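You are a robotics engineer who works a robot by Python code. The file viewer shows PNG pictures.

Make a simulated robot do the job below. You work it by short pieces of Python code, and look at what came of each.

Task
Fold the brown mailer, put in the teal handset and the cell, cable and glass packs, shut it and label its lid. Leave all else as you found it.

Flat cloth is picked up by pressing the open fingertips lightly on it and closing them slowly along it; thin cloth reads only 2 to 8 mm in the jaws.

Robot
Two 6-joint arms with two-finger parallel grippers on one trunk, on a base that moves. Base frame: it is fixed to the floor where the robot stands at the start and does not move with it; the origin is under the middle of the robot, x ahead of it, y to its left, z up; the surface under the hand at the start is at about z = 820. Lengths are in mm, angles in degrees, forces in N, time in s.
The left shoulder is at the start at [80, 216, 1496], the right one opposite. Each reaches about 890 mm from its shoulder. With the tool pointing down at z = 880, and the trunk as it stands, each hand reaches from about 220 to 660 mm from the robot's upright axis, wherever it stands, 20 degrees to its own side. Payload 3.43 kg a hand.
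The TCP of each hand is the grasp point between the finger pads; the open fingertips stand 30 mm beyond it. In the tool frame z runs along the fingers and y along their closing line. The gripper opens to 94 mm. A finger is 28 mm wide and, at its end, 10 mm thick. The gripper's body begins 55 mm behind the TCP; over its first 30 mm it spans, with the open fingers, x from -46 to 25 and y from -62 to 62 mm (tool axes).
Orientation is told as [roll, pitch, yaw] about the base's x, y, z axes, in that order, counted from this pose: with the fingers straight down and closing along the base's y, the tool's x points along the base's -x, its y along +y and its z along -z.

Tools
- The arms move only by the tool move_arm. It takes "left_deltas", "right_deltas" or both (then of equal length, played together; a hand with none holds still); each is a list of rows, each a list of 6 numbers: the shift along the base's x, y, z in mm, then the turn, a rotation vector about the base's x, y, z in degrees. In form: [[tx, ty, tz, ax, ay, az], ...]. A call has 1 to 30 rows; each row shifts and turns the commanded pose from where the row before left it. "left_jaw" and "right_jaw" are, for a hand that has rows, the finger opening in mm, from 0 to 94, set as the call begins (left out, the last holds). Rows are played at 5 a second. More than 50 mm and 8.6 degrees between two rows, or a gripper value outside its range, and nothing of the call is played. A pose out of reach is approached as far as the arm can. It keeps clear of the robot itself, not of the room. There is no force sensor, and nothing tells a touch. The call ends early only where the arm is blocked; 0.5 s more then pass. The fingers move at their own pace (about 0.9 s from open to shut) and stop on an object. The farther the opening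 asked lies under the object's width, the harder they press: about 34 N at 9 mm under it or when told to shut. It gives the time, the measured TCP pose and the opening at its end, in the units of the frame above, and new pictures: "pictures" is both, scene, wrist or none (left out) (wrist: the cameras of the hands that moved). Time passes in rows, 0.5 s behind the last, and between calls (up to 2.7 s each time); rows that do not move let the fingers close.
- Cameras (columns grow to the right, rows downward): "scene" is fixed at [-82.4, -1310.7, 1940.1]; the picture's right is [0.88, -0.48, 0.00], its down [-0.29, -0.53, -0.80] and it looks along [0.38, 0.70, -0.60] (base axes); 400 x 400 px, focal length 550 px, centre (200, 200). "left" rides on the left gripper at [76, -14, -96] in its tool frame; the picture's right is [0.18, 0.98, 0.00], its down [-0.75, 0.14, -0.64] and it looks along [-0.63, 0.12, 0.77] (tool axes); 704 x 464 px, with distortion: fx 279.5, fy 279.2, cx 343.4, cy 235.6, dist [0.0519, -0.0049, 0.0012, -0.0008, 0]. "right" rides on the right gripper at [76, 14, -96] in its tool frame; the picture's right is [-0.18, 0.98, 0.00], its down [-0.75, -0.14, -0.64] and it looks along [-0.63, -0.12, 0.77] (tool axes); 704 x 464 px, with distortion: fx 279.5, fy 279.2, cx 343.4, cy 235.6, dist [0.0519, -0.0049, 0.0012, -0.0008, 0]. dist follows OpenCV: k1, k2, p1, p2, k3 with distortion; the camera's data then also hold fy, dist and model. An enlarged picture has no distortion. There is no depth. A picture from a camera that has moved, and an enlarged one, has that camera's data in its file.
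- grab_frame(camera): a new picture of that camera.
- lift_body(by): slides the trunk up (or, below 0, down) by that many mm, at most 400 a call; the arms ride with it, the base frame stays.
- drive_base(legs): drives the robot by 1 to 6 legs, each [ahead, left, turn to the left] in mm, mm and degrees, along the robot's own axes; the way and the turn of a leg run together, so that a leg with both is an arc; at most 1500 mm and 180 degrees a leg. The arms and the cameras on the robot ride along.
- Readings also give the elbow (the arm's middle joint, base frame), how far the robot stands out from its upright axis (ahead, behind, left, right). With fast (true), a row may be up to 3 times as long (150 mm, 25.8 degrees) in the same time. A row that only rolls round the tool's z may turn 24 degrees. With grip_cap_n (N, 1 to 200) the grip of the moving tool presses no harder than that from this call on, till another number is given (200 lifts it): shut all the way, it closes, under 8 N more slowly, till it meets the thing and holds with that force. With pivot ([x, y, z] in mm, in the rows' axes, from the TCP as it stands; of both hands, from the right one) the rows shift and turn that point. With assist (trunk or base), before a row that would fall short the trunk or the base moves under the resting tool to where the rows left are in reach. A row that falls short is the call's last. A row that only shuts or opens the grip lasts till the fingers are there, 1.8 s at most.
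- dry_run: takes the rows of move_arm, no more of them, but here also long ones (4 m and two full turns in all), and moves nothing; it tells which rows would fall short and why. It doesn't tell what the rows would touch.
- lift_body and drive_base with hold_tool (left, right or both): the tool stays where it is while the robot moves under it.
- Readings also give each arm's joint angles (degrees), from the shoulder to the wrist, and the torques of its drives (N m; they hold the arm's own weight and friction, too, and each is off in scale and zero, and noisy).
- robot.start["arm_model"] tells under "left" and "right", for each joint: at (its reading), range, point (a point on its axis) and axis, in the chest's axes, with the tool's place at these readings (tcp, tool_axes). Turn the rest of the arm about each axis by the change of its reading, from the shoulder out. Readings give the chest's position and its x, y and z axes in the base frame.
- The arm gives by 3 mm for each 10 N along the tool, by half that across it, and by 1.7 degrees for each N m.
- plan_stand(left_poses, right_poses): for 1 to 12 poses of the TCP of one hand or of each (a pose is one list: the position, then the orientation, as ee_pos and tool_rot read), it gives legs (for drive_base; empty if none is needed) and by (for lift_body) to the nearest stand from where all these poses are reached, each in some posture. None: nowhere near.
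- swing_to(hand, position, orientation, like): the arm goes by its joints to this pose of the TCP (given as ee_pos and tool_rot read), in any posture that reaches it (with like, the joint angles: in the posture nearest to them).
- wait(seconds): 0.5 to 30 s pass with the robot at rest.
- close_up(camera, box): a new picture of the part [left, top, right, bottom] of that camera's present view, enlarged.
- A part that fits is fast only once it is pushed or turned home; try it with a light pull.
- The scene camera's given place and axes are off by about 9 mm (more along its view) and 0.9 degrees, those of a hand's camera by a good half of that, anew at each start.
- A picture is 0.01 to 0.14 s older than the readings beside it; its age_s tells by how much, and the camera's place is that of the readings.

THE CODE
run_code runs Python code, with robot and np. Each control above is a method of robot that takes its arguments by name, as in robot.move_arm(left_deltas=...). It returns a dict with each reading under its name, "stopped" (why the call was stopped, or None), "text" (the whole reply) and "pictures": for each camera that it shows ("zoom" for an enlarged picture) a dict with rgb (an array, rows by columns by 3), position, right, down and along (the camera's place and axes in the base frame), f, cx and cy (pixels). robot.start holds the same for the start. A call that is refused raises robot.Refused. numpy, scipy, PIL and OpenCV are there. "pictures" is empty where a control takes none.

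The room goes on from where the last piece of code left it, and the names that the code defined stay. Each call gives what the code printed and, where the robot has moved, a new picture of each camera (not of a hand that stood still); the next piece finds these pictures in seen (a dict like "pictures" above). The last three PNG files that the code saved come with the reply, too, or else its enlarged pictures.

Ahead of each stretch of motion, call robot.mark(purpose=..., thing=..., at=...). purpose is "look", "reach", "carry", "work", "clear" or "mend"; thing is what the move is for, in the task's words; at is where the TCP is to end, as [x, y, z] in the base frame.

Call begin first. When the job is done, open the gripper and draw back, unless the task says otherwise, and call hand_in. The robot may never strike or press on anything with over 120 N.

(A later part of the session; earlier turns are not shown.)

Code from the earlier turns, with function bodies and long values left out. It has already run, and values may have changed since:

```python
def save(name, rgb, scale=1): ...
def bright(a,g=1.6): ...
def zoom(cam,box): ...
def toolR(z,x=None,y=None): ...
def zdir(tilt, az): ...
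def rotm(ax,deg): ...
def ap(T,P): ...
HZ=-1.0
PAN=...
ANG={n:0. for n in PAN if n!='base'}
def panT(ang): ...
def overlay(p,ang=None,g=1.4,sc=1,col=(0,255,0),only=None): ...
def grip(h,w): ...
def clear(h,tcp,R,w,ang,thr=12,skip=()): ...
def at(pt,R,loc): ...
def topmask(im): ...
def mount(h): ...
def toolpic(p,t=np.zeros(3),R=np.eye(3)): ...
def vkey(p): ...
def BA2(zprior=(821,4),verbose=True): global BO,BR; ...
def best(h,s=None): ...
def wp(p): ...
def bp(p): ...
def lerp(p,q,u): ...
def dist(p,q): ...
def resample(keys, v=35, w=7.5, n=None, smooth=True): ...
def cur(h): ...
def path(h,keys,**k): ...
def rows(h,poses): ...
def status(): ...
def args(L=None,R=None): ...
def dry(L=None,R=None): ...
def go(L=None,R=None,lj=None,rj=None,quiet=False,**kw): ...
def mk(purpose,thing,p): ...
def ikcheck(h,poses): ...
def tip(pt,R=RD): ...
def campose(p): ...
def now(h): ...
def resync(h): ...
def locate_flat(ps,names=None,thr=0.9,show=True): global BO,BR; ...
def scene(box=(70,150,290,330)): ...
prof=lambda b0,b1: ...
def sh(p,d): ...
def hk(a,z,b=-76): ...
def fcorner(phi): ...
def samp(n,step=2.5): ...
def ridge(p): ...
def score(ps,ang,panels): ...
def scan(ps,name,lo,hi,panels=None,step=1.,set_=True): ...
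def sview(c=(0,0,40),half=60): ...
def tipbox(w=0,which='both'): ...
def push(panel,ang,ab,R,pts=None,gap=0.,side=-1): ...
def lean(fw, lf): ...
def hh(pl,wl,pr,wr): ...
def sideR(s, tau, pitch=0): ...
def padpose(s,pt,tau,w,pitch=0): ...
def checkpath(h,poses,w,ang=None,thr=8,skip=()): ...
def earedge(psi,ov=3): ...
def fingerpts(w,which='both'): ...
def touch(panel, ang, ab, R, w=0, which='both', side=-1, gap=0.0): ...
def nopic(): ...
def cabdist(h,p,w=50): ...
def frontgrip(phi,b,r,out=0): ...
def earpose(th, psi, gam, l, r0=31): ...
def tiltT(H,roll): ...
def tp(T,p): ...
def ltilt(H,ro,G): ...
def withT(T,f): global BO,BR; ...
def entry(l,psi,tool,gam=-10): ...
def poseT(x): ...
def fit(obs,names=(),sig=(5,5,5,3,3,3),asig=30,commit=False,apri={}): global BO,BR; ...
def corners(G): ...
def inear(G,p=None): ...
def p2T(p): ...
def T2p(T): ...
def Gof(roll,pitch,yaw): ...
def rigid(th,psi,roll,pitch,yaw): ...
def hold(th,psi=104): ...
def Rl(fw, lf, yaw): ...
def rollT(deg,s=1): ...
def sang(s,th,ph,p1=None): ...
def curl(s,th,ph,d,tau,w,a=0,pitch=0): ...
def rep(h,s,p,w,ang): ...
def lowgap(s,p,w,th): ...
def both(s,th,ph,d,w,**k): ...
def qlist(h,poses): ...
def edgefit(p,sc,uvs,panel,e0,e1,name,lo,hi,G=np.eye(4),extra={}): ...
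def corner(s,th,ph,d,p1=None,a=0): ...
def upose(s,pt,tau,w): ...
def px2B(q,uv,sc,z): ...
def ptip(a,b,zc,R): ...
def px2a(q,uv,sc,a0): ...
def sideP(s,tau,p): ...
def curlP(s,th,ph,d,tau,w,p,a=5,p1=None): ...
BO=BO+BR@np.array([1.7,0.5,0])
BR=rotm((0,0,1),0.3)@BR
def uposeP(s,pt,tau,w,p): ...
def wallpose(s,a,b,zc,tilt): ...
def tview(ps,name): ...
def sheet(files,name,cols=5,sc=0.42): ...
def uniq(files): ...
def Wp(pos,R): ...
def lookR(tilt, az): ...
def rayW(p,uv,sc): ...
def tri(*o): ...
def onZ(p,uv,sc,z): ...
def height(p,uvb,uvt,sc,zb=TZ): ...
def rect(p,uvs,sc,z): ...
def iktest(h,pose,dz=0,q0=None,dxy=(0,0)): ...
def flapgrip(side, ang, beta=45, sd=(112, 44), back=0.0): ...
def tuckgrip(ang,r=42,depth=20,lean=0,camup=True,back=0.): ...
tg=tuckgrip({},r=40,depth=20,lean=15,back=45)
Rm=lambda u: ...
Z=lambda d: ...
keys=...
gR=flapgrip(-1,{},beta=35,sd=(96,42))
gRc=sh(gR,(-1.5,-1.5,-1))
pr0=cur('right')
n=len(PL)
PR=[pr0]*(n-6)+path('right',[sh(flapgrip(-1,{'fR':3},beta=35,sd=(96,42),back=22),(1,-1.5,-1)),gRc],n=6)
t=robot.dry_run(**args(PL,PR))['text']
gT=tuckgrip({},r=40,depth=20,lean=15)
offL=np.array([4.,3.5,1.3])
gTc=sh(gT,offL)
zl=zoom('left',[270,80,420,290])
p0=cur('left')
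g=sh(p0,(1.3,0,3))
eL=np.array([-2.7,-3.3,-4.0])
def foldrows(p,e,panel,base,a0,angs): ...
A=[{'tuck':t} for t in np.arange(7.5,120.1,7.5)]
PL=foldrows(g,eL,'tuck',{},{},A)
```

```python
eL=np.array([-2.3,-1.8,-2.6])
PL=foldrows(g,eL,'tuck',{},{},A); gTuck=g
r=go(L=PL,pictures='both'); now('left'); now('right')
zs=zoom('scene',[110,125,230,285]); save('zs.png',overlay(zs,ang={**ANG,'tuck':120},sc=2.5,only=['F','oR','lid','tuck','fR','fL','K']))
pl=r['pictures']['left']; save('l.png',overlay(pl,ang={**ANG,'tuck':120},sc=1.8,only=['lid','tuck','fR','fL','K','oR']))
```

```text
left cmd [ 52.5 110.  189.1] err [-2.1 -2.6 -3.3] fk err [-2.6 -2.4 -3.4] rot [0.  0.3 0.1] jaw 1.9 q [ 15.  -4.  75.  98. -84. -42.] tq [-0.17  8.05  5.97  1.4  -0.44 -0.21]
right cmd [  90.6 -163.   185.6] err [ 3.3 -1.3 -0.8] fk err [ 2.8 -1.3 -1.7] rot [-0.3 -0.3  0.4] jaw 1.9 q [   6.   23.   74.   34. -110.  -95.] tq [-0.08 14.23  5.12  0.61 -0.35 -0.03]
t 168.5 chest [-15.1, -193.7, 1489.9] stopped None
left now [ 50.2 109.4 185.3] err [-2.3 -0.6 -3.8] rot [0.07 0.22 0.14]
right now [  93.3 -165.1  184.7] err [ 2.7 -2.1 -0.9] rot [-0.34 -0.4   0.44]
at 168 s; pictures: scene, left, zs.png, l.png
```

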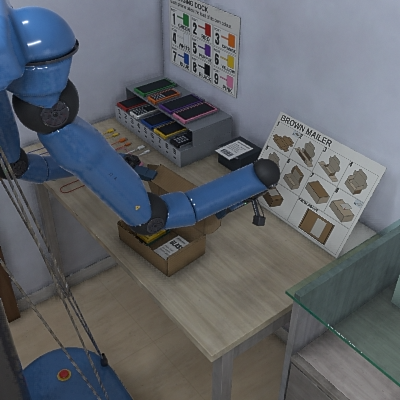

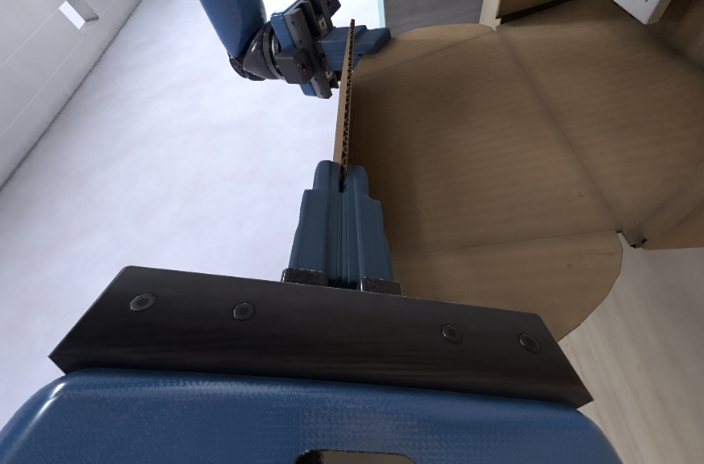

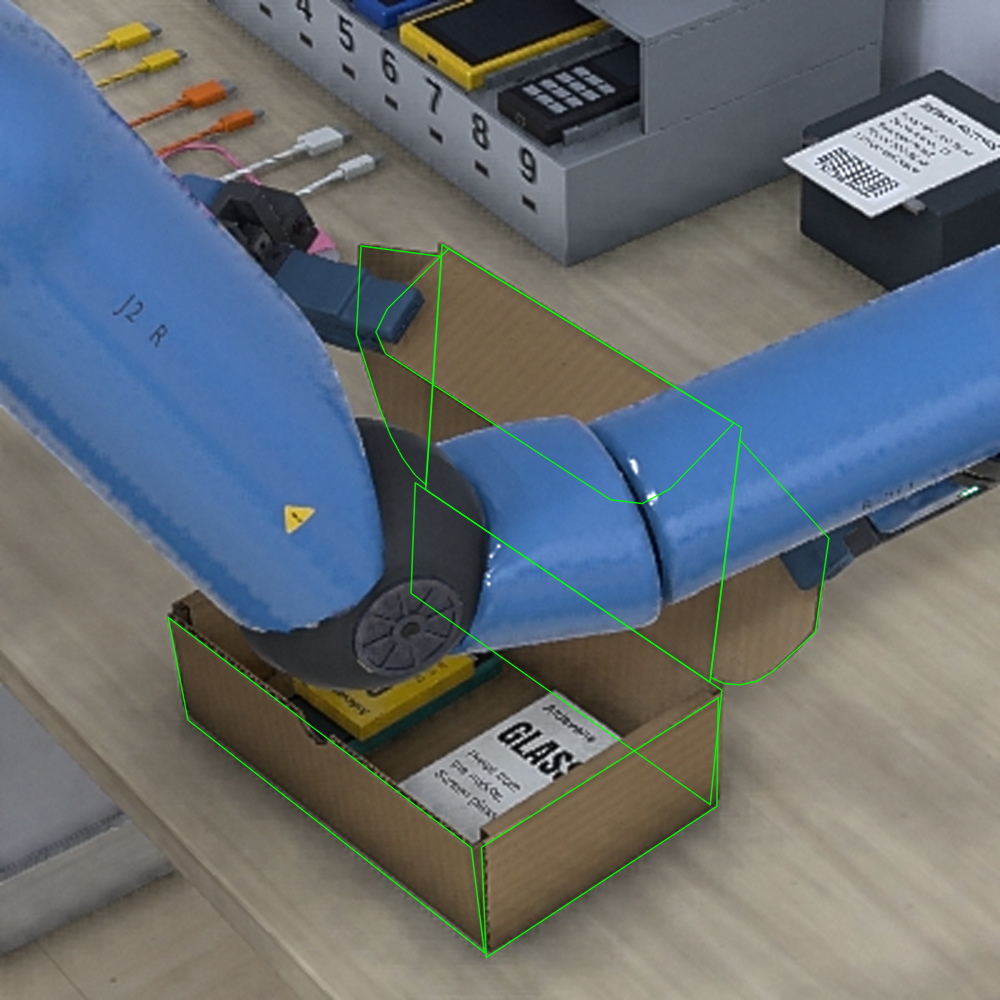

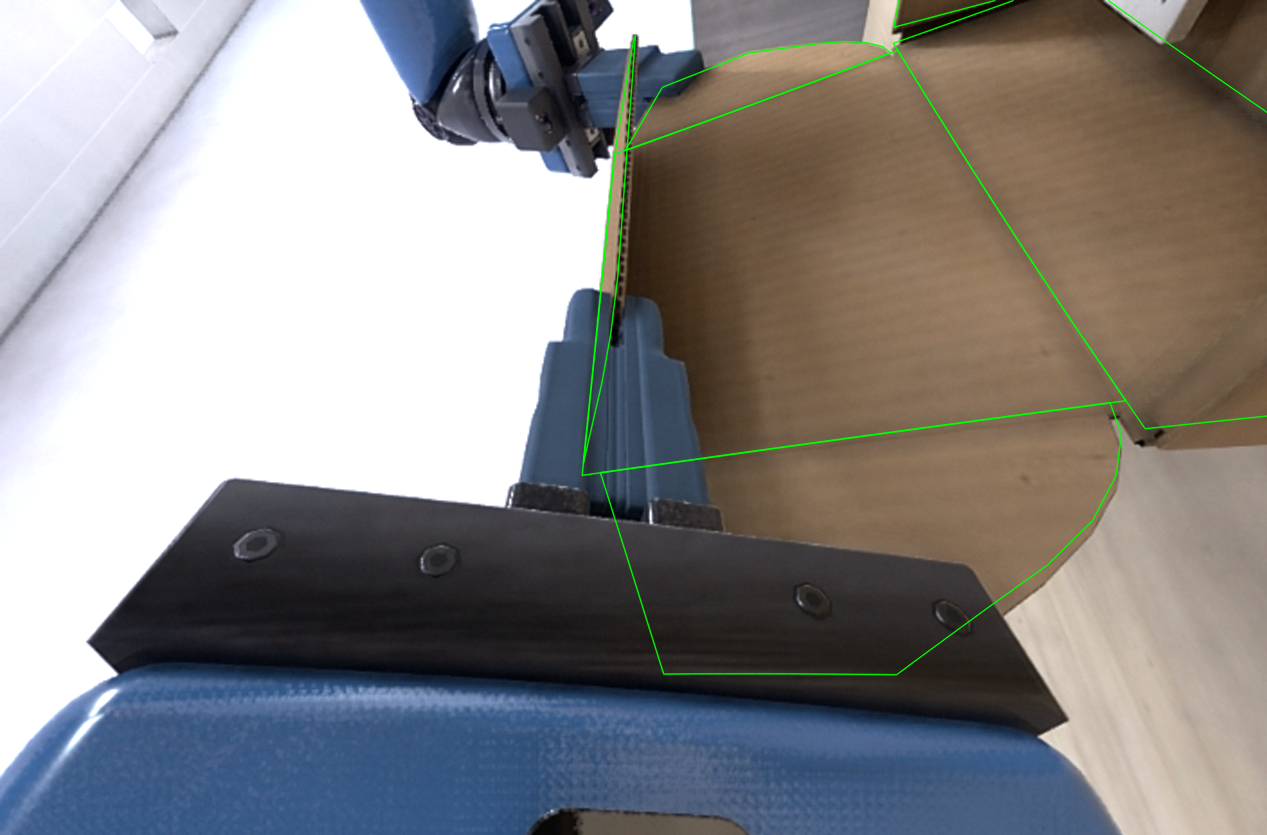

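```python
ANG['tuck']=60
p0=cur('left'); eL=np.array([-2.3,-2.5,-2.5])
zt=p0[1][:,2]
k1=sh(p0,-30*zt+np.array([-3,0,5]))
pre=flapgrip(1,{},beta=35,sd=(96,42),back=38); gL=flapgrip(1,{},beta=35,sd=(96,42))
k2=tip((66,168,207),lerp(k1,pre,.6)[1])
keys=[k1,sh(k2,-eL),sh(pre,-eL)]
PL=[p0]+path('left',keys,v=22,w=8.3)+[sh(lerp(pre,gL,.5),-eL),sh(lerp(pre,gL,.9),-eL),sh(gL,-eL)]
ikcheck('left',PL); 
for i,p in enumerate(PL): print(i,p[0].round(),clear('left',*sh(p,eL),30,{**ANG,'tuck':120 if i<3 else 60},thr=14))
dry(PL)
```

```text
left 17 rows; least margin (np.float64(1.0), 11, array([  18.,   10.,   94.,   49., -114.,  -69.])) max joint step 5.7 end [  10.   10.   94.   37. -108.  -78.]
0 [ 52. 110. 189.] {'f+/lid': 11.2, 'f+/tuck': 13.4, 'f+/fL': 13.6, 'body/fL': 9.0}
1 [ 46. 129. 191.] {'f+/tuck': 9.9}
2 [ 45. 143. 194.] {}
3 [ 49. 152. 198.] {}
4 [ 53. 160. 203.] {'f+/fL': 12.2}
5 [ 57. 168. 208.] {'f+/fL': 11.1}
6 [ 61. 177. 212.] {'f+/fL': 11.9}
7 [ 66. 185. 217.] {}
8 [ 70. 193. 221.] {}
9 [ 75. 195. 223.] {}
10 [ 82. 193. 222.] {}
11 [ 88. 191. 221.] {}
12 [ 94. 188. 221.] {}
13 [100. 186. 220.] {}
14 [ 98. 175. 204.] {'f+/fL': 14.0}
15 [ 96. 166. 192.] {'f-/fL': 14.0, 'f+/fL': 14.0}
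16 [ 96. 164. 189.] {'f-/fL': 14.0, 'f+/fL': 14.0}
every row is in reach
at 168 s; pictures: scene
```

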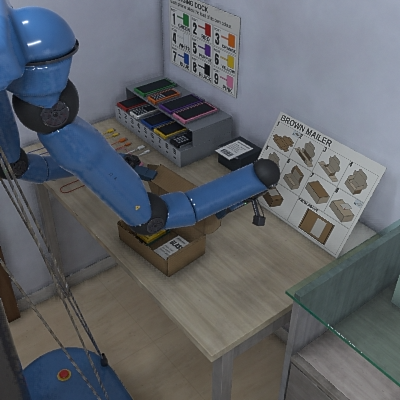

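```python
pre2=tip(pre[0]+30*pre[1][:,2],flapgrip(1,{'fL':10},beta=38)[1])
k2=tip((66,168,205),lerp(k1,pre2,.6)[1])
PL=[p0]+path('left',[k1,sh(k2,-eL),sh(pre2,-eL)],v=24,w=8.3)+[sh(lerp(pre2,gL,.5),-eL),sh(lerp(pre2,gL,.9),-eL),sh(gL,-eL)]
ikcheck('left',PL); checkpath('left',[sh(p,eL) for p in PL[3:]],30,thr=14)
mk('reach','left side flap of the lid',gL)
r=go(L=PL,lj=30,pictures='both'); now('left'); print(gL[0])
pl=r['pictures']['left']; save('l.png',overlay(pl,sc=1.8,only=['lid','tuck','fL','K','oL']))
zs=zoom('scene',[110,125,230,285]); save('zs.png',overlay(zs,sc=2.5,only=['F','oR','lid','tuck','fR','fL','K']))
```

```text
left 16 rows; least margin (np.float64(5.9), 9, array([  22.,    5.,   96.,   57., -109.,  -59.])) max joint step 5.9 end [  10.   10.   94.   37. -108.  -78.]
left near: {'f+/fL': (10.3, 2), 'f-/fL': (13.0, 10)}
left cmd [ 96.  164.  188.9] err [-0.5 -1.6 -4.4] fk err [-0.5 -1.7 -3.6] rot [-0.3  0.1  0.2] jaw 29.9 q [  10.    9.   94.   37. -107.  -79.] tq [-0.46 12.7   6.36  0.72  0.16 -0.03]
right cmd [  90.6 -163.   185.6] err [ 3.3 -1.2 -0.9] fk err [ 2.3 -0.9 -2. ] rot [-0.1 -0.2  0.2] jaw 1.9 q [   6.   23.   74.   34. -110.  -95.] tq [-0.17 14.62  5.78  0.52 -0.34 -0.04]
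t 172.8 chest [-15.3, -193.6, 1489.9] stopped None
left now [ 95.7 162.8 185. ] err [-0.3 -1.2 -3.9] rot [-0.37 -0.    0.2 ]
[ 93.74683282 161.50729309 186.43978961]
at 173 s; pictures: scene, left, l.png, zs.png
```

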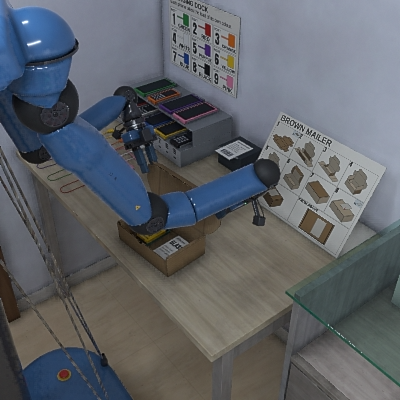

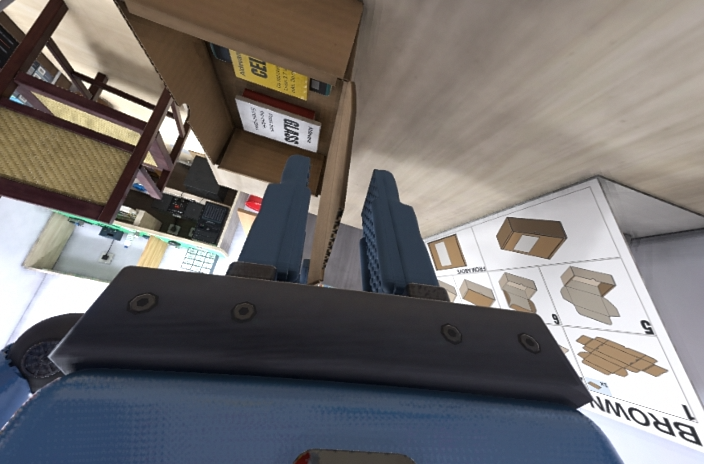

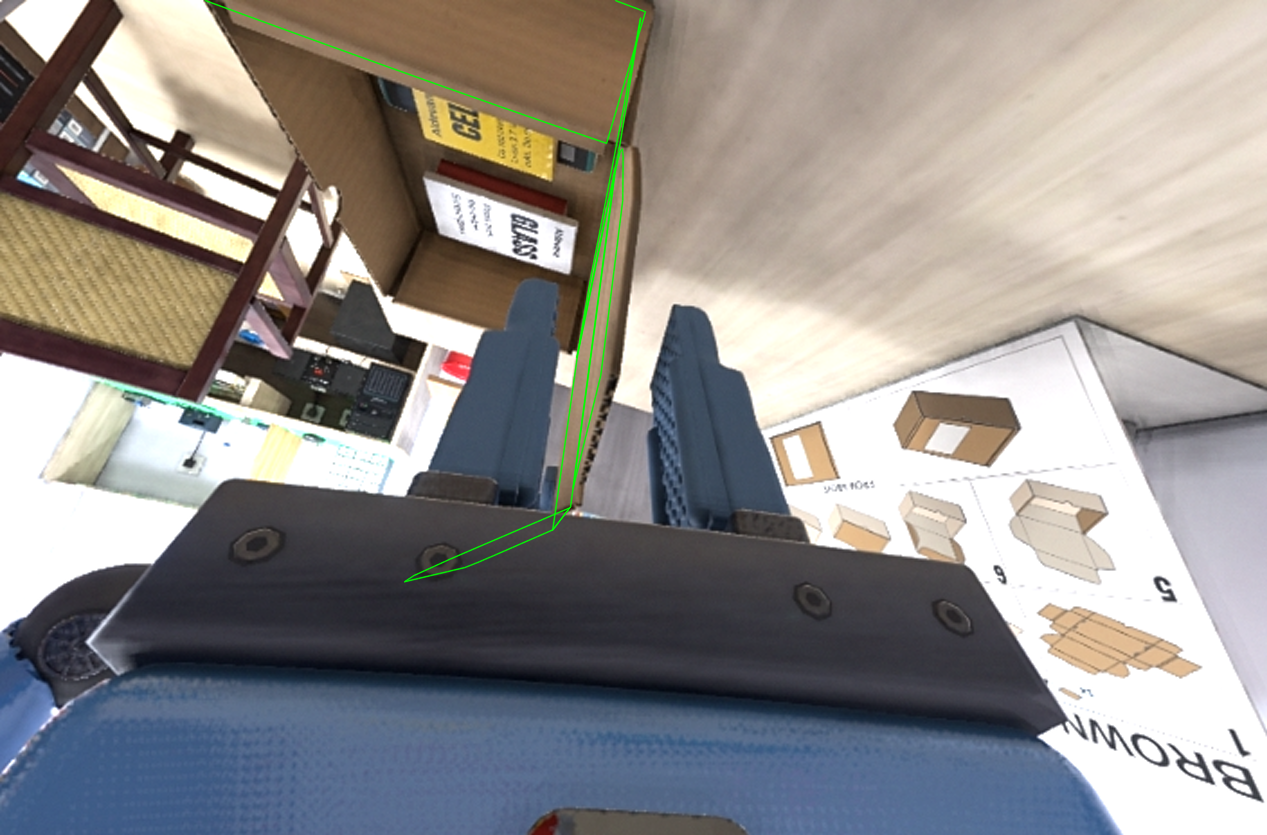

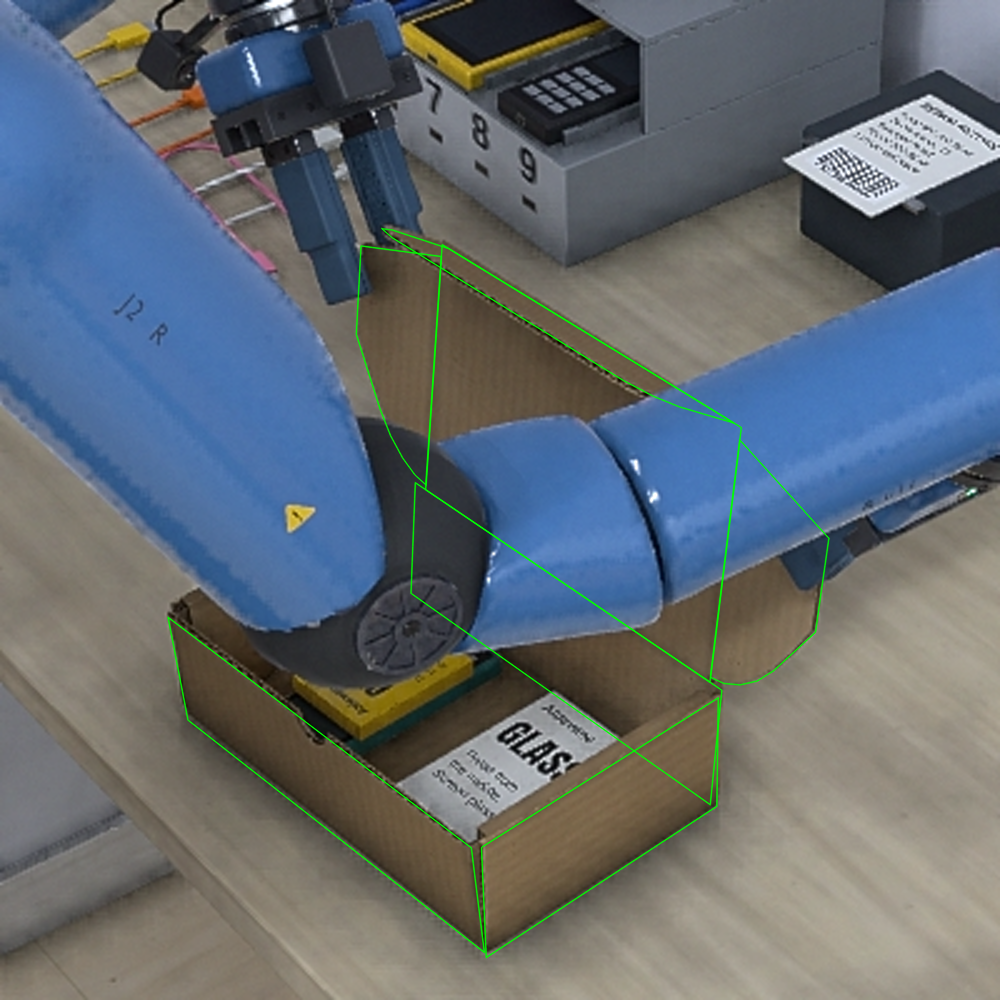

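```python
p0=cur('left'); gl=sh(p0,(0,0,1))
mk('work','side flaps of the lid',flapgrip(1,{'fL':100},beta=35,sd=(96,42)))
r=go(L=[gl],lj=0); now('left'); now('right')
gr=cur('right')
eL=np.array([-1.8,-3.0,-3.0]); eR=np.array([2.4,-2.0,-1.0])
A1=[{'fL':t,'fR':t} for t in np.linspace(0,100,14)[1:]]
A2=[{'fL':100-2*u,'fR':100-2*u,'lid':-1.7+u*54} for u in np.linspace(0,1,10)[1:]]
PL=foldrows(gl,eL,'fL',{},{},A1+A2); PR=foldrows(gr,eR,'fR',{},{},A1+A2)
ikcheck('left',PL); ikcheck('right',PR)
checkpath('left',[sh(p,eL) for p in PL],2,ang=A1+A2,thr=22,skip=('fL',)); checkpath('right',[sh(p,eR) for p in PR],2,ang=A1+A2,thr=22,skip=('fR',))
print([hh(a_,2,b_,2) for a_,b_ in zip(PL[10:],PR[10:])]); qlist('left',PL[12::3]); qlist('right',PR[12::3]); dry(PL,PR)
```

```text
left cmd [ 96.  164.  189.9] err [-0.8 -2.9 -3.2] fk err [-2.1 -1.6 -4.1] rot [-0.3 -0.2  0.4] jaw 2.0 q [  10.    9.   94.   37. -107.  -78.] tq [-0.23 12.2   6.21  0.83 -0.04 -0.05]
right cmd [  90.6 -163.   185.6] err [ 3.3 -1.1 -1. ] fk err [ 2.6 -1.3 -1.9] rot [-0.2  0.1  0.2] jaw 1.9 q [   6.   23.   74.   34. -110.  -95.] tq [-0.62 14.91  5.75  0.5  -0.23 -0.07]
t 173.7 chest [-15.1, -193.5, 1489.9] stopped None
left now [ 93.6 163.1 187.1] err [-2.4 -0.9 -2.9] rot [-0.39 -0.16  0.18]
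right now [  93.2 -164.8  184.6] err [ 2.6 -1.8 -1.1] rot [-0.29  0.02  0.4 ]
left 22 rows; least margin (np.float64(10.2), 0, array([  10.,    6.,   99.,   36., -105.,  -71.])) max joint step 11.7 end [-67. -17.  82. -86. -78. 120.]
right 22 rows; least margin (np.float64(6.6), 0, array([   6.,   18.,   82.,   35., -108.,  -87.])) max joint step 20.0 end [ -45.  -25.   86. -110.  -44.  130.]
left near: {'f-/tuck': (13.6, 12), 'body/tuck': (10.5, 12), 'f+/tuck': (18.4, 12), 'f+/oL': (21.3, 21), 'f+/sL': (19.1, 21), 'f+/iL': (19.1, 21)}
right near: {'f+/tuck': (18.1, 12), 'body/tuck': (10.7, 12), 'f-/eFR': (20.0, 21), 'f-/oR': (17.6, 21), 'f-/sR': (14.8, 21), 'f-/iR': (14.8, 21), 'f+/sR': (20.6, 21), 'f+/iR': (20.6, 21)}
[115.1, 89.3, 45.8, 47.1, 48.5, 49.9, 51.2, 52.6, 54.0, 55.4, 56.7, 58.1]
[ 38.  96. 197.] [-30.  -6. 116. -22. -92.  45.] 22.8 0.0
[  1.  96. 178.] [-43. -17. 116. -40. -76.  64.] 31.2 0.0
[-29.  97. 148.] [-57. -21. 104. -64. -71.  93.] 42.8 0.0
[-48.  98. 111.] [-67. -17.  82. -86. -78. 120.] 36.6 0.0
[ 30. -89. 194.] [-25.  -5. 115. -13. -85.  23.] 29.9 0.0
[ -7. -90. 173.] [-30. -20. 117. -25. -58.  37.] 29.8 0.0
[-35. -90. 142.] [-38. -28. 107. -59. -37.  75.] 38.2 0.0
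[-53. -91. 104.] [ -45.  -25.   86. -110.  -44.  130.] 40.6 0.0
left hand would fall short: row 21, 22 (row 21: the arm would meet the robot's body; short by 12.0 mm and 6.0 degrees; no clear posture reaches the last pose from here; it does with the base -100.0 mm ahead and 0.0 to the left; it does with the tool turned by [-5.0, 8.0, -12.0] degrees about the base axes; with assist the robot looks for a place from which the rows are in reach)
at 174 s; pictures: scene, left
```

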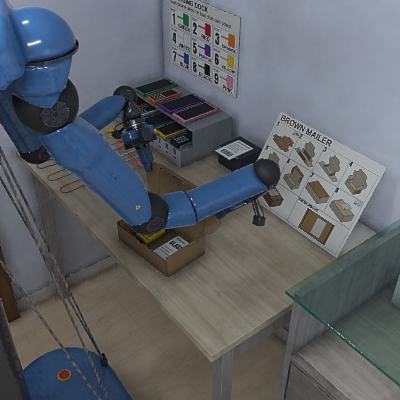

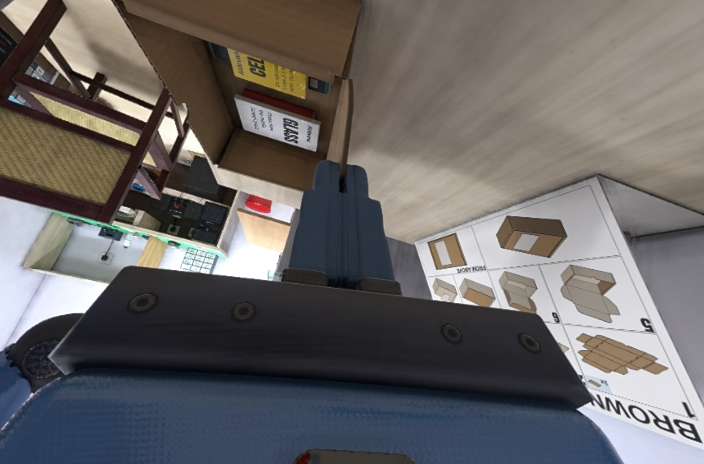

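```python
def lidrows(us):
    A=[{'fL':100-2*u,'fR':100-2*u,'lid':-1.7+u*55} for u in us]
    D=[np.array([70*u,0,1.5*min(1,u*4)]) for u in us]
    return A,[sh(p,d) for p,d in zip(foldrows(gl,eL,'fL',{},{},A),D)],[sh(p,d) for p,d in zip(foldrows(gr,eR,'fR',{},{},A),D)]
PL1=foldrows(gl,eL,'fL',{},{},A1); PR1=foldrows(gr,eR,'fR',{},{},A1)
us=np.linspace(0,1,10)[1:]; A2,PL2,PR2=lidrows(us)
t=robot.dry_run(**args(PL1+PL2,PR1+PR2))['text']; print(t); qlist('right',PR1[-1:]+PR2[::2])
if 'fall short' not in t:
    r=go(L=PL1+PL2[:5],R=PR1+PR2[:5],pictures='both'); now('left'); now('right')
    BO_a=BO.copy(); BO=BO_a+BR@np.array([70*us[4],0,0]); ang={**ANG,**A2[4]}
    zs=zoom('scene',[110,125,240,285]); save('zs.png',overlay(zs,ang=ang,sc=2.5,only=['F','oR','lid','tuck','fR','fL','K']))
    BO=BO_a.copy()
```

```text
every row is in reach
[ 30. -89. 194.] [-25.  -5. 115. -13. -85.  23.] 29.9 0.0
[ 25. -89. 189.] [-26. -10. 116. -16. -77.  26.] 30.8 0.0
[ 16. -90. 174.] [-29. -17. 115. -23. -58.  34.] 32.2 0.0
[ 11. -90. 154.] [-31. -21. 108. -39. -40.  52.] 38.9 0.0
[ 11. -91. 130.] [-33. -21.  97. -75. -28.  89.] 44.8 0.0
[ 16. -91. 104.] [ -33.  -17.   79. -120.  -34.  135.] 37.4 0.0
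left cmd [ 17.9  96.7 159.9] err [-3.6 -2.2 -4.7] fk err [-3.5 -1.9 -4. ] rot [ 0.2 -0.  -0.2] jaw 2.0 q [-46. -18. 106. -55. -65.  79.] tq [ 0.14  3.49  5.86 -0.98  0.01  0.13]
right cmd [ 11.1 -90.1 154.1] err [ 2.3 -1.6 -1.4] fk err [ 2.  -0.4 -1. ] rot [0.  0.4 0.2] jaw 1.9 q [-31. -21. 108. -38. -39.  50.] tq [-0.4   2.43  6.84 -0.63  0.41  0.01]
t 178.0 chest [-15.1, -194.0, 1489.9] stopped None
left now [ 14.7  95.7 155. ] err [-3.2 -1.  -4.9] rot [ 0.29  0.01 -0.34]
right now [ 13.1 -89.8 154. ] err [ 1.9  0.3 -0.1] rot [-0.02  0.27  0.42]
at 178 s; pictures: scene, right, left, zs.png
```

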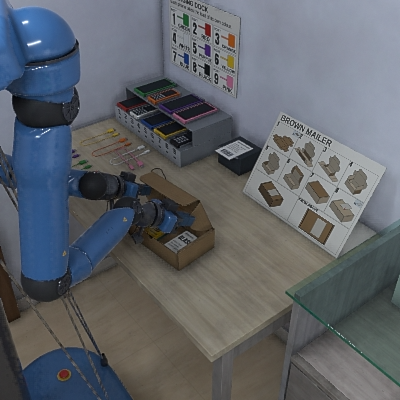

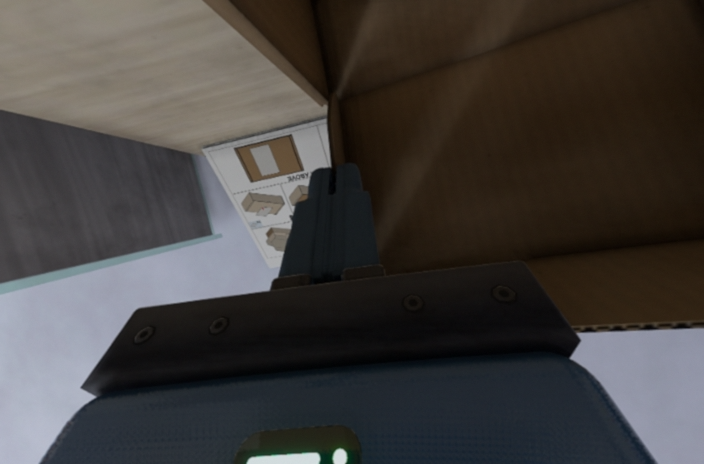

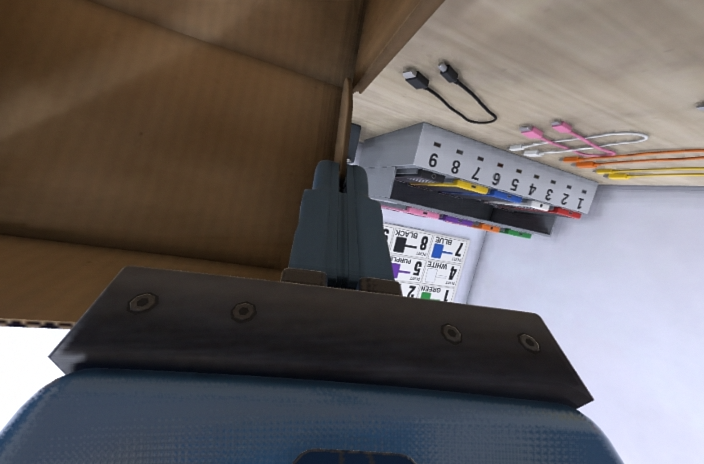

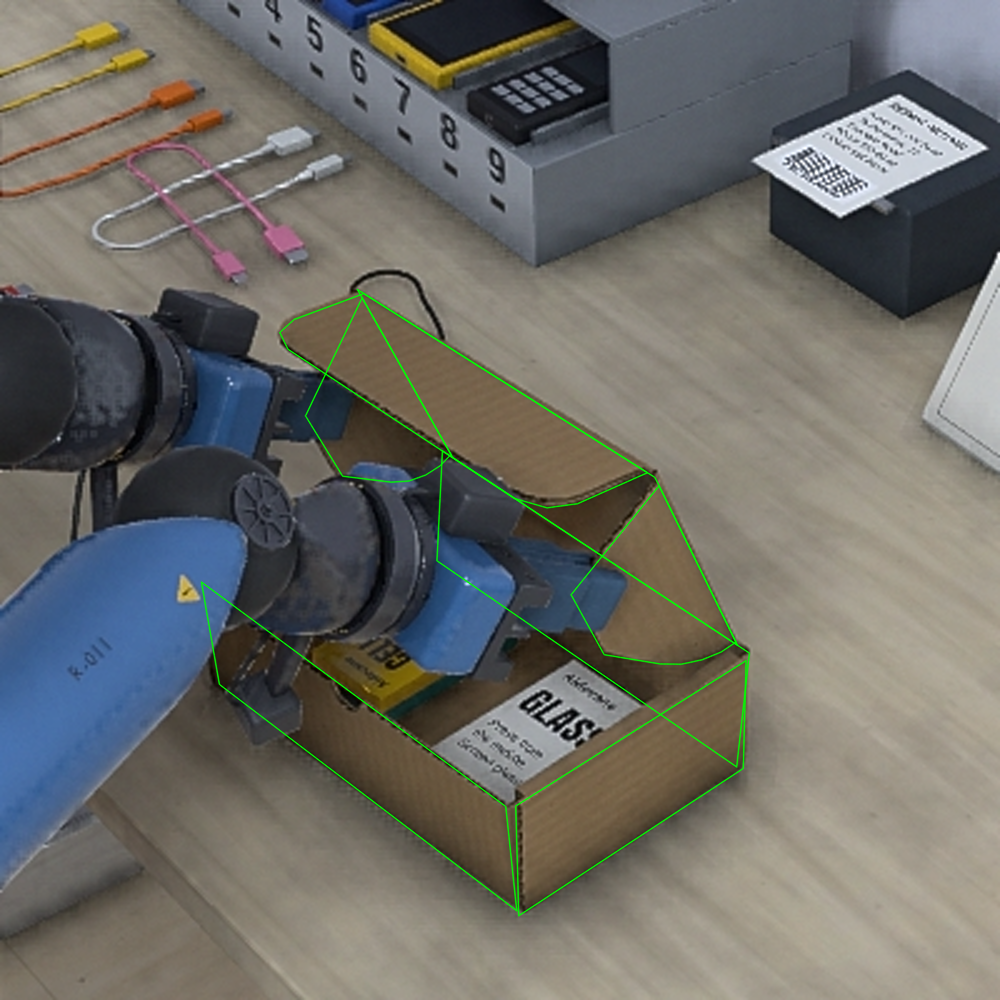

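```python
z1=zoom('left',[300,40,400,150]); z2=zoom('right',[285,55,385,165])
save('z.png',np.hstack([bright(z1['rgb'],1.8),bright(z2['rgb'],2.0)]),1.1)
for u in (.85,.92,.96,1):
    A_,L_,R_=lidrows([u]); 
    print(u,A_[0]['lid'],[round(float(((grip(h,2)['cam']@p[1].T)+p[0]+e)[:,2].min()+2),1) for h,p,e in (('left',L_[0],np.array([-3,-2,-4.5])),('right',R_[0],eR))])
T=panT(ANG); print('hinge',ap(T['lid'],(139.7,0,HZ)).round(1),'wall top',ap(T['iL'],(0,PAN['iL'][1][1],HZ)).round(1),ap(T['sL'],(0,PAN['sL'][1][1],HZ)).round(1),'F top',ap(T['F'],(-139.7,0,HZ)).round(1))
```

```text
0.85 45.05 [51.0, 48.0]
0.92 48.9 [34.4, 31.4]
0.96 51.099999999999994 [25.0, 22.0]
1 53.3 [15.6, 12.6]
hinge [78.3  0.  66.9] wall top [  0.  106.9  68.3] [  0.  113.3  67.2] F top [-76.3   0.   67. ]
at 178 s; pictures: z.png
```

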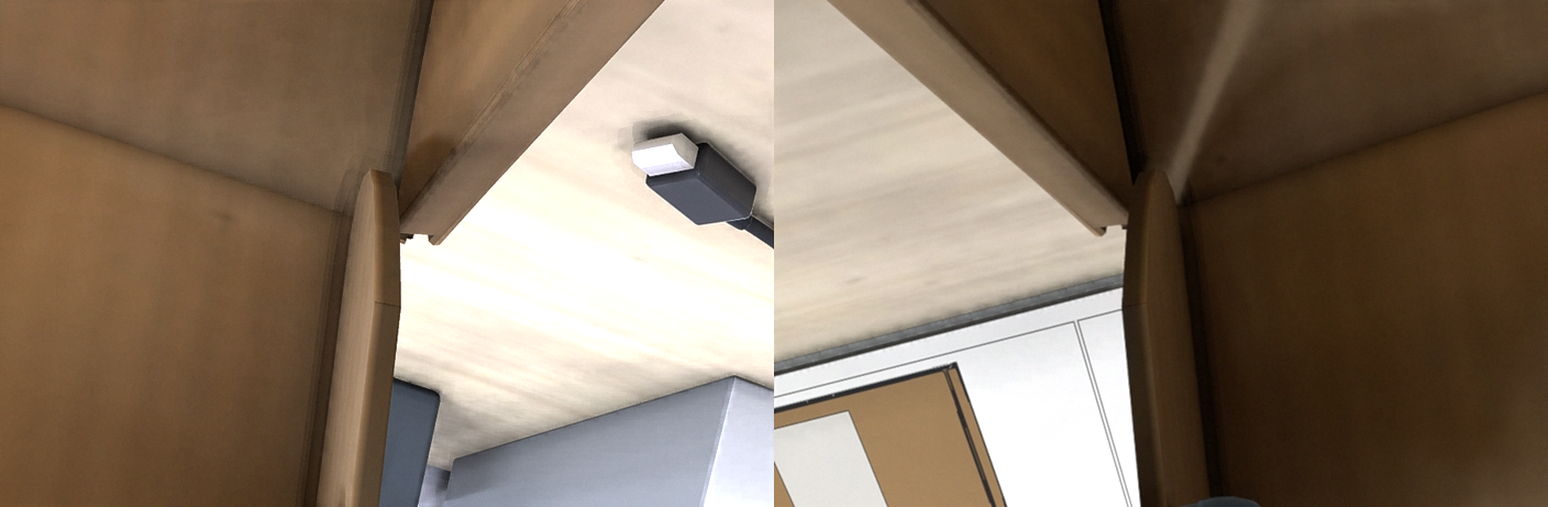

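```python
mk('work','lid of the brown mailer',PR2[-1])
PLx=[sh(p,(0.5,0,1.2)) for p in PL2[5:]]
r=go(L=PLx,R=PR2[5:],pictures='both'); now('left'); now('right')
BO=BO_a+BR@np.array([70.,0,0]); ANG.update(A2[-1])
zs=zoom('scene',[125,150,240,280]); save('zs.png',overlay(zs,sc=2.5,only=['F','oR','lid','tuck','fR','K']))
z1=zoom('left',[290,40,400,170]); z2=zoom('right',[280,50,390,180])
save('z.png',np.hstack([bright(z1['rgb'],1.8),bright(z2['rgb'],2.0)]),1.1)
```

```text
left cmd [ 21.8  97.6 111.2] err [-1.2 -2.4 -3.6] fk err [-1.8 -1.3 -3.8] rot [-0.   0.2 -0. ] jaw 2.0 q [-50. -13.  77. -94. -63. 121.] tq [ 0.31  3.87  5.29 -0.9  -0.47  0.03]
right cmd [ 16.4 -91.1 103.6] err [ 1.7 -0.4  0.7] fk err [2.5 0.1 0.1] rot [-0.2  0.2 -0.1] jaw 1.9 q [ -33.  -16.   79. -120.  -33.  134.] tq [ 0.57  3.11  6.42 -0.48 -1.13 -0.03]
t 179.4 chest [-15.4, -193.6, 1489.9] stopped None
left now [ 19.2  96.5 108. ] err [-2.7 -1.1 -3.2] rot [ 0.09  0.05 -0.11]
right now [ 19.7 -90.4 104.6] err [3.3 0.7 1. ] rot [-0.21  0.11  0.22]
at 179 s; pictures: scene, right, left, zs.png, z.png
```

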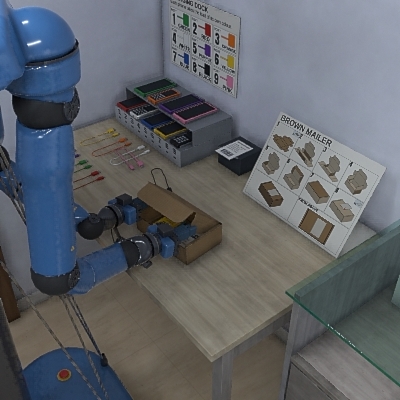

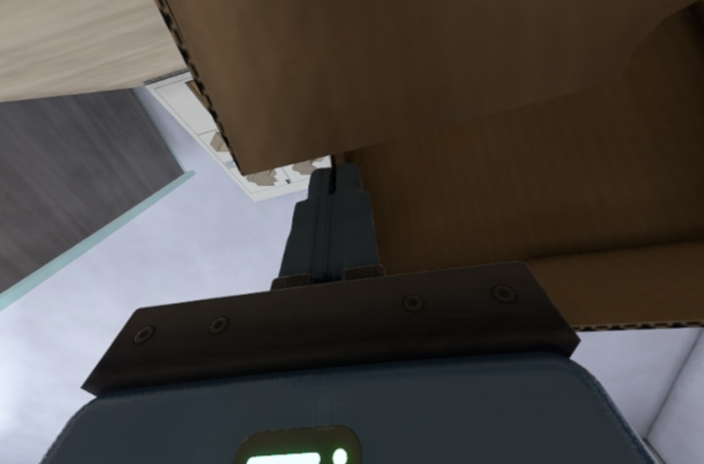

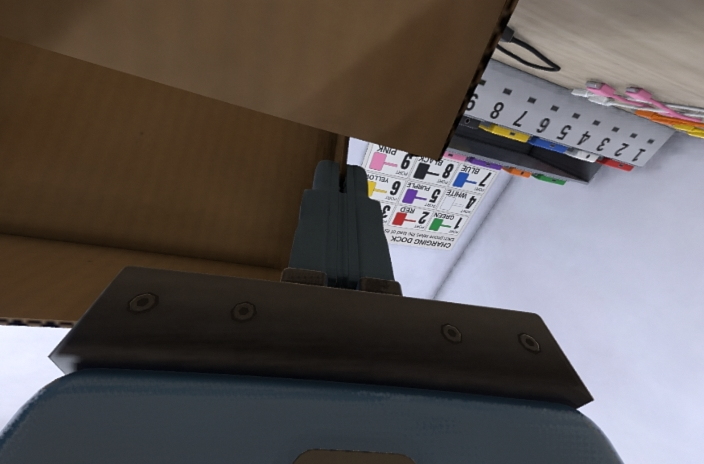

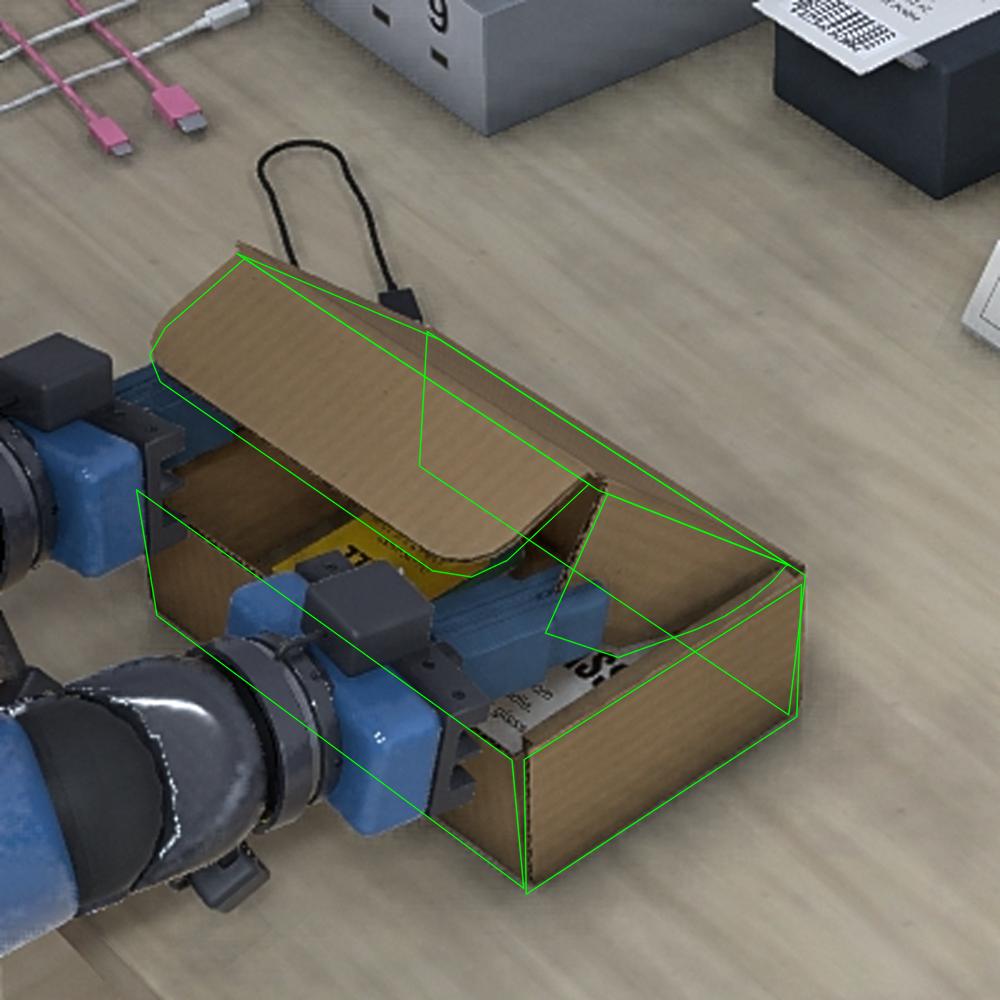

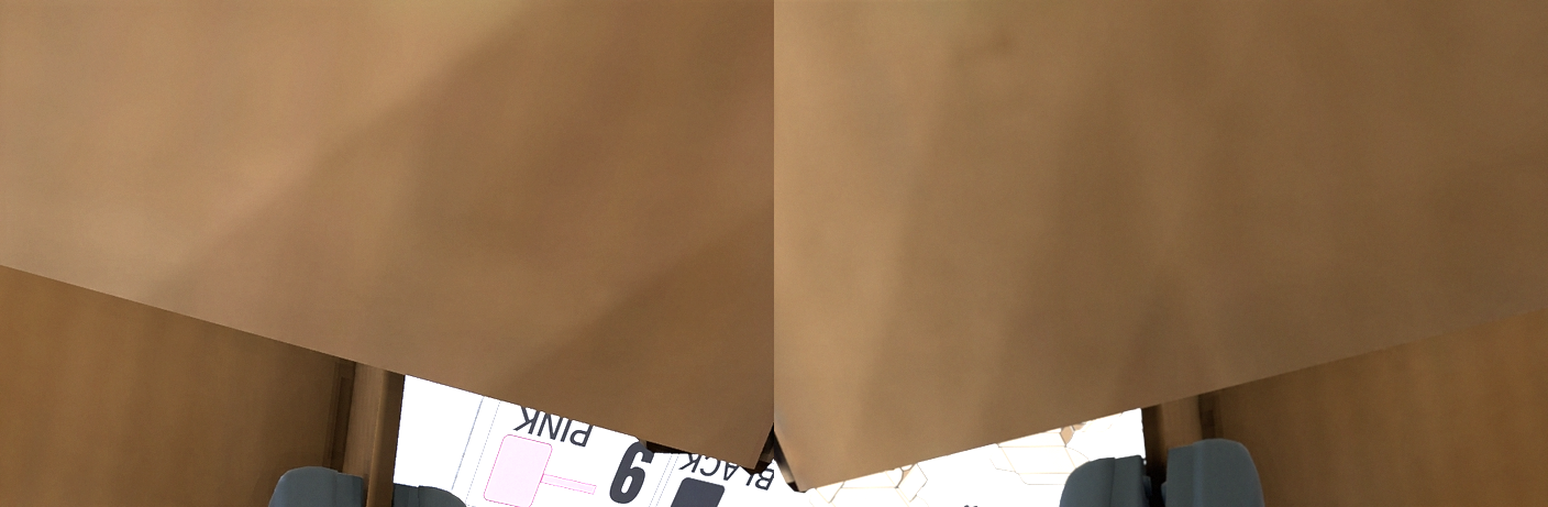

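```python
obs=[(zs,2.5,(236,242),'lid',(279.5,102.3)),(zs,2.5,(600,478),'lid',(279.5,-102.3)),(zs,2.5,(803,567),'K',(139.7,-110.3)),(zs,2.5,(526,888),'F',(-71.5,-110.3)),
(zs,2.5,(155,611),'F',(-71.5,110.3)),(zs,2.5,(428,553),'tuck',(341.5,-78)),(zs,2.5,(158,372),'tuck',(341.5,78))]
G=fit(obs,['lid','tuck'],sig=(3,3,1,.5,1,1.5),apri={'lid':3,'tuck':3},commit=True)
print(ANG['lid'],ANG['tuck'])
def pushpose(lid,tau,tilt,w=52,r=38,b=0,gap=0.):
    T=panT({**ANG,'lid':lid,'tuck':tau})['tuck']; P=ap(T,(279.5+r,b,HZ-1.1-gap))
    R=toolR(zdir(tilt,0),x=(0,-1,0)); return at(P,R,(0,w/2,30)),R
p0=cur('right'); eR=np.array([2.2,0,0.])
pp=pushpose(ANG['lid'],ANG['tuck'],12); print(pp[0],p0[0])
Rm=lambda u: lerp(p0,pp,u)[1]
k1=sh(p0,-27*p0[1][:,2]+np.array([0,-6,4]))
keys=[k1,(np.array([-105,-128,135.]),Rm(.17)),(np.array([-100,-118,192.]),Rm(.5)),(pp[0]+(-14,-35,34),Rm(.9)),sh(pp,np.array([0,0,14])-eR)]
PR=[p0]+path('right',keys,v=25,w=8.3)+[sh(pp,np.array([0,0,4])-eR),sh(pp,np.array([0,0,-1])-eR)]
ikcheck('right',PR)
for i,p in enumerate(PR): print(i,p[0].round(),clear('right',*sh(p,eR),min(52,2+20*i),{**ANG,'fR':87 if i else 98},thr=14,skip=('base',)),hh(cur('left'),2,p,52))
dry(None,PR)
```

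```text
pose [ 1.3  1.7  0.5 -0.1 -0.8  0.2] {'lid': 51.7, 'tuck': 59.0} res [0.6 0.5 0.5 1.6 1.  1.8 1.3]
51.67496929731422 58.98465918351299
[-40.09611872   0.         189.98430526] [-55.29504471 -92.59068097 103.55787726]
right 19 rows; least margin (np.float64(-20.8), 16, array([ -33.,    7.,  107., -185.,  102.,  112.])) max joint step 23.2 end [ -33.    6.  105. -185.  100.  112.]
0 [-55. -93. 104.] {'f-/fR': -0.5, 'f+/fR': 0.2} 58.2
1 [-76. -97. 111.] {'f-/fR': 4.6} 66.7
2 [ -90. -107.  119.] {'f+/tuck': 12.4} 85.7
3 [ -99. -120.  129.] {'f+/tuck': 10.8} 105.8
4 [-104. -126.  140.] {'f+/tuck': 8.2} 116.4
5 [-104. -125.  151.] {'f+/tuck': 2.2} 119.3
6 [-103. -123.  163.] {'f+/tuck': 0.5} 121.9
7 [-101. -121.  175.] {'f+/tuck': 6.7} 121.2
8 [-100. -118.  187.] {'f+/tuck': 13.8} 119.6
9 [ -95. -110.  195.] {} 113.4
10 [-88. -96. 201.] {} 102.4
11 [-80. -81. 206.] {} 92.5
12 [-72. -67. 212.] {} 83.8
13 [-64. -53. 217.] {} 76.7
14 [-56. -38. 221.] {} 70.1
15 [-49. -20. 215.] {} 57.6
16 [-42.   0. 204.] {'f+/tuck': 13.6} 42.3
17 [-42.   0. 194.] {'f-/lid': 13.0, 'f+/tuck': 4.0} 39.0
18 [-42.   0. 189.] {'f-/lid': 9.4, 'f-/tuck': 12.9, 'f+/tuck': -0.9} 38.2
right hand would fall short: row 11, 12, 13, 14, 15, 16, 17 (row 11: joint 4 at its end (1 is at the shoulder); short by 9.0 mm and 4.0 degrees; another posture of the arm reaches the last pose; with assist the robot looks for a place from which the rows are in reach)
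at 179 s; pictures: scene
```

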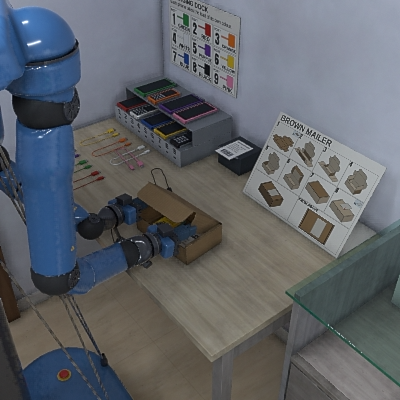

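```python
def Rr_(tilt,az,roll):  # tool tilted toward az, camera underneath, then rolled about its axis
    return lookR(tilt,az)@rotm((0,0,1),roll)
for ro in (90,-90): print(ro,dist((np.zeros(3),Rr_(12,0,ro)),(np.zeros(3),pp[1])))
ro=90 if dist((np.zeros(3),Rr_(12,0,90)),(np.zeros(3),pp[1]))[1]<5 else -90
hov=sh(pp,np.array([-4,0,18])-eR)
keys=[k1,tip((-76,-122,112),Rr_(68,-12,ro*.05)),tip((-86,-124,150),Rr_(48,-10,ro*.3)),tip((-68,-70,182),Rr_(28,-5,ro*.65)),hov]
PR=[p0]+path('right',keys,v=28,w=8.3)
ikcheck('right',PR); qlist('right',PR[::2])
for i,p in enumerate(PR): print(i,p[0].round(),clear('right',*sh(p,eR),min(22,2+20*i),{**ANG,'fR':87 if i else 98},thr=16,skip=('base',)),hh(cur('left'),2,p,22))
dry(None,PR)
```

```text
90 (np.float64(0.0), np.float64(180.0))
-90 (np.float64(0.0), np.float64(1.2722752016552967e-14))
right 18 rows; least margin (np.float64(11.7), 17, array([ -33.,    6.,  108.,   -5., -103.,  -68.])) max joint step 22.4 end [ -33.    6.  108.   -5. -103.  -68.]
[-55. -93. 104.] [ -33.  -17.   79. -120.  -34.  135.] 37.3 0.0
[ -91. -105.  117.] [-36. -24.  92. -98. -34. 110.] 42.1 0.0
[-104. -117.  133.] [-34. -27. 105. -63. -36.  66.] 38.6 0.0
[-107. -119.  157.] [-29. -28. 115. -35. -43.  25.] 31.6 0.0
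[-103. -110.  177.] [-27. -25. 122. -21. -57.  -2.] 25.5 0.0
[-93. -90. 193.] [-27. -19. 124. -14. -71. -20.] 23.5 0.0
[-82. -69. 207.] [-29. -12. 123. -11. -85. -35.] 24.0 0.0
[-68. -42. 208.] [-30.  -5. 119.  -8. -93. -49.] 21.6 0.0
[-54. -14. 208.] [ -32.    3.  112.   -6. -100.  -62.] 14.7 0.0
0 [-55. -93. 104.] {'f-/sR': 15.5, 'f-/iR': 15.5, 'f-/fR': -0.5, 'f+/fR': 0.2} 58.2
1 [-78. -97. 111.] {'f-/fR': 6.3, 'f+/fR': 15.0} 63.6
2 [ -91. -105.  117.] {'f+/tuck': 14.8} 68.9
3 [-100. -113.  123.] {'f+/tuck': 15.2} 76.7
4 [-104. -117.  133.] {'f+/tuck': 12.8} 90.6
5 [-105. -118.  145.] {'f+/tuck': 8.8} 97.5
6 [-107. -119.  157.] {'f+/tuck': 6.2} 102.2
7 [-107. -118.  169.] {'f+/tuck': 4.4} 105.9
8 [-103. -110.  177.] {'f+/tuck': 3.9} 104.1
9 [ -98. -100.  185.] {'f+/tuck': 5.9} 101.4
10 [-93. -90. 193.] {'f+/tuck': 9.6} 100.5
11 [-88. -80. 200.] {'f+/tuck': 14.7} 101.3
12 [-82. -69. 207.] {} 95.9
13 [-75. -56. 208.] {} 85.2
14 [-68. -42. 208.] {} 74.3
15 [-61. -28. 208.] {} 64.9
16 [-54. -14. 208.] {} 57.4
17 [-46.   0. 208.] {} 52.4
every row is in reach
at 179 s; pictures: scene
```

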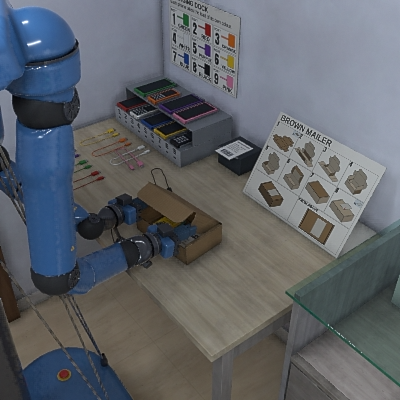

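```python
keys=[k1,tip((-80,-130,112),Rr_(68,-12,ro*.05)),tip((-92,-134,158),Rr_(48,-10,ro*.3)),tip((-70,-72,188),Rr_(28,-5,ro*.65)),hov]
PR=[p0]+path('right',keys,v=28,w=8.3)
ikcheck('right',PR); checkpath('right',[sh(p,eR) for p in PR[2:]],22,ang={'fR':87},thr=20,skip=('base',))
t=robot.dry_run(**args(None,PR))['text']; print(t)
if 'fall short' not in t:
    mk('reach','front tuck of the lid',pp)
    r=go(R=PR,rj=22,pictures='both'); now('right'); ANG['fR']=87
    pr=r['pictures']['right']; save('r.png',overlay(pr,sc=1.8,only=['lid','tuck','F','oR','fR']))
    zs=zoom('scene',[125,150,240,280]); save('zs.png',overlay(zs,sc=2.5,only=['F','oR','lid','tuck','fR','K']))
```

```text
right 18 rows; least margin (np.float64(11.7), 17, array([ -33.,    6.,  108.,   -5., -103.,  -68.])) max joint step 23.8 end [ -33.    6.  108.   -5. -103.  -68.]
right near: {'f+/tuck': (14.9, 6), 'f+/fR': (17.7, 0), 'f-/lid': (16.6, 15), 'f-/tuck': (16.6, 15)}
every row is in reach
left cmd [-49.   96.  111.2] err [-2.2 -1.5 -2.8] fk err [-2.  -1.6 -3.1] rot [ 0.1 -0.1 -0. ] jaw 2.0 q [-50. -13.  77. -94. -64. 121.] tq [ 0.09  5.63  5.46 -1.05 -0.52  0.07]
right cmd [-46.3  -0.  208. ] err [ 2.1  0.8 -2.1] fk err [ 1.5  0.4 -2.3] rot [-0.1  0.1 -0.1] jaw 21.7 q [ -33.    6.  108.   -5. -103.  -68.] tq [ 0.57 10.14  6.57 -0.11  0.38 -0.01]
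t 184.0 chest [-15.5, -193.8, 1489.9] stopped None
right now [-44.2   0.9 207.6] err [ 2.1  0.9 -0.4] rot [-0.1   0.13 -0.08]
at 184 s; pictures: scene, right, r.png, zs.png
```

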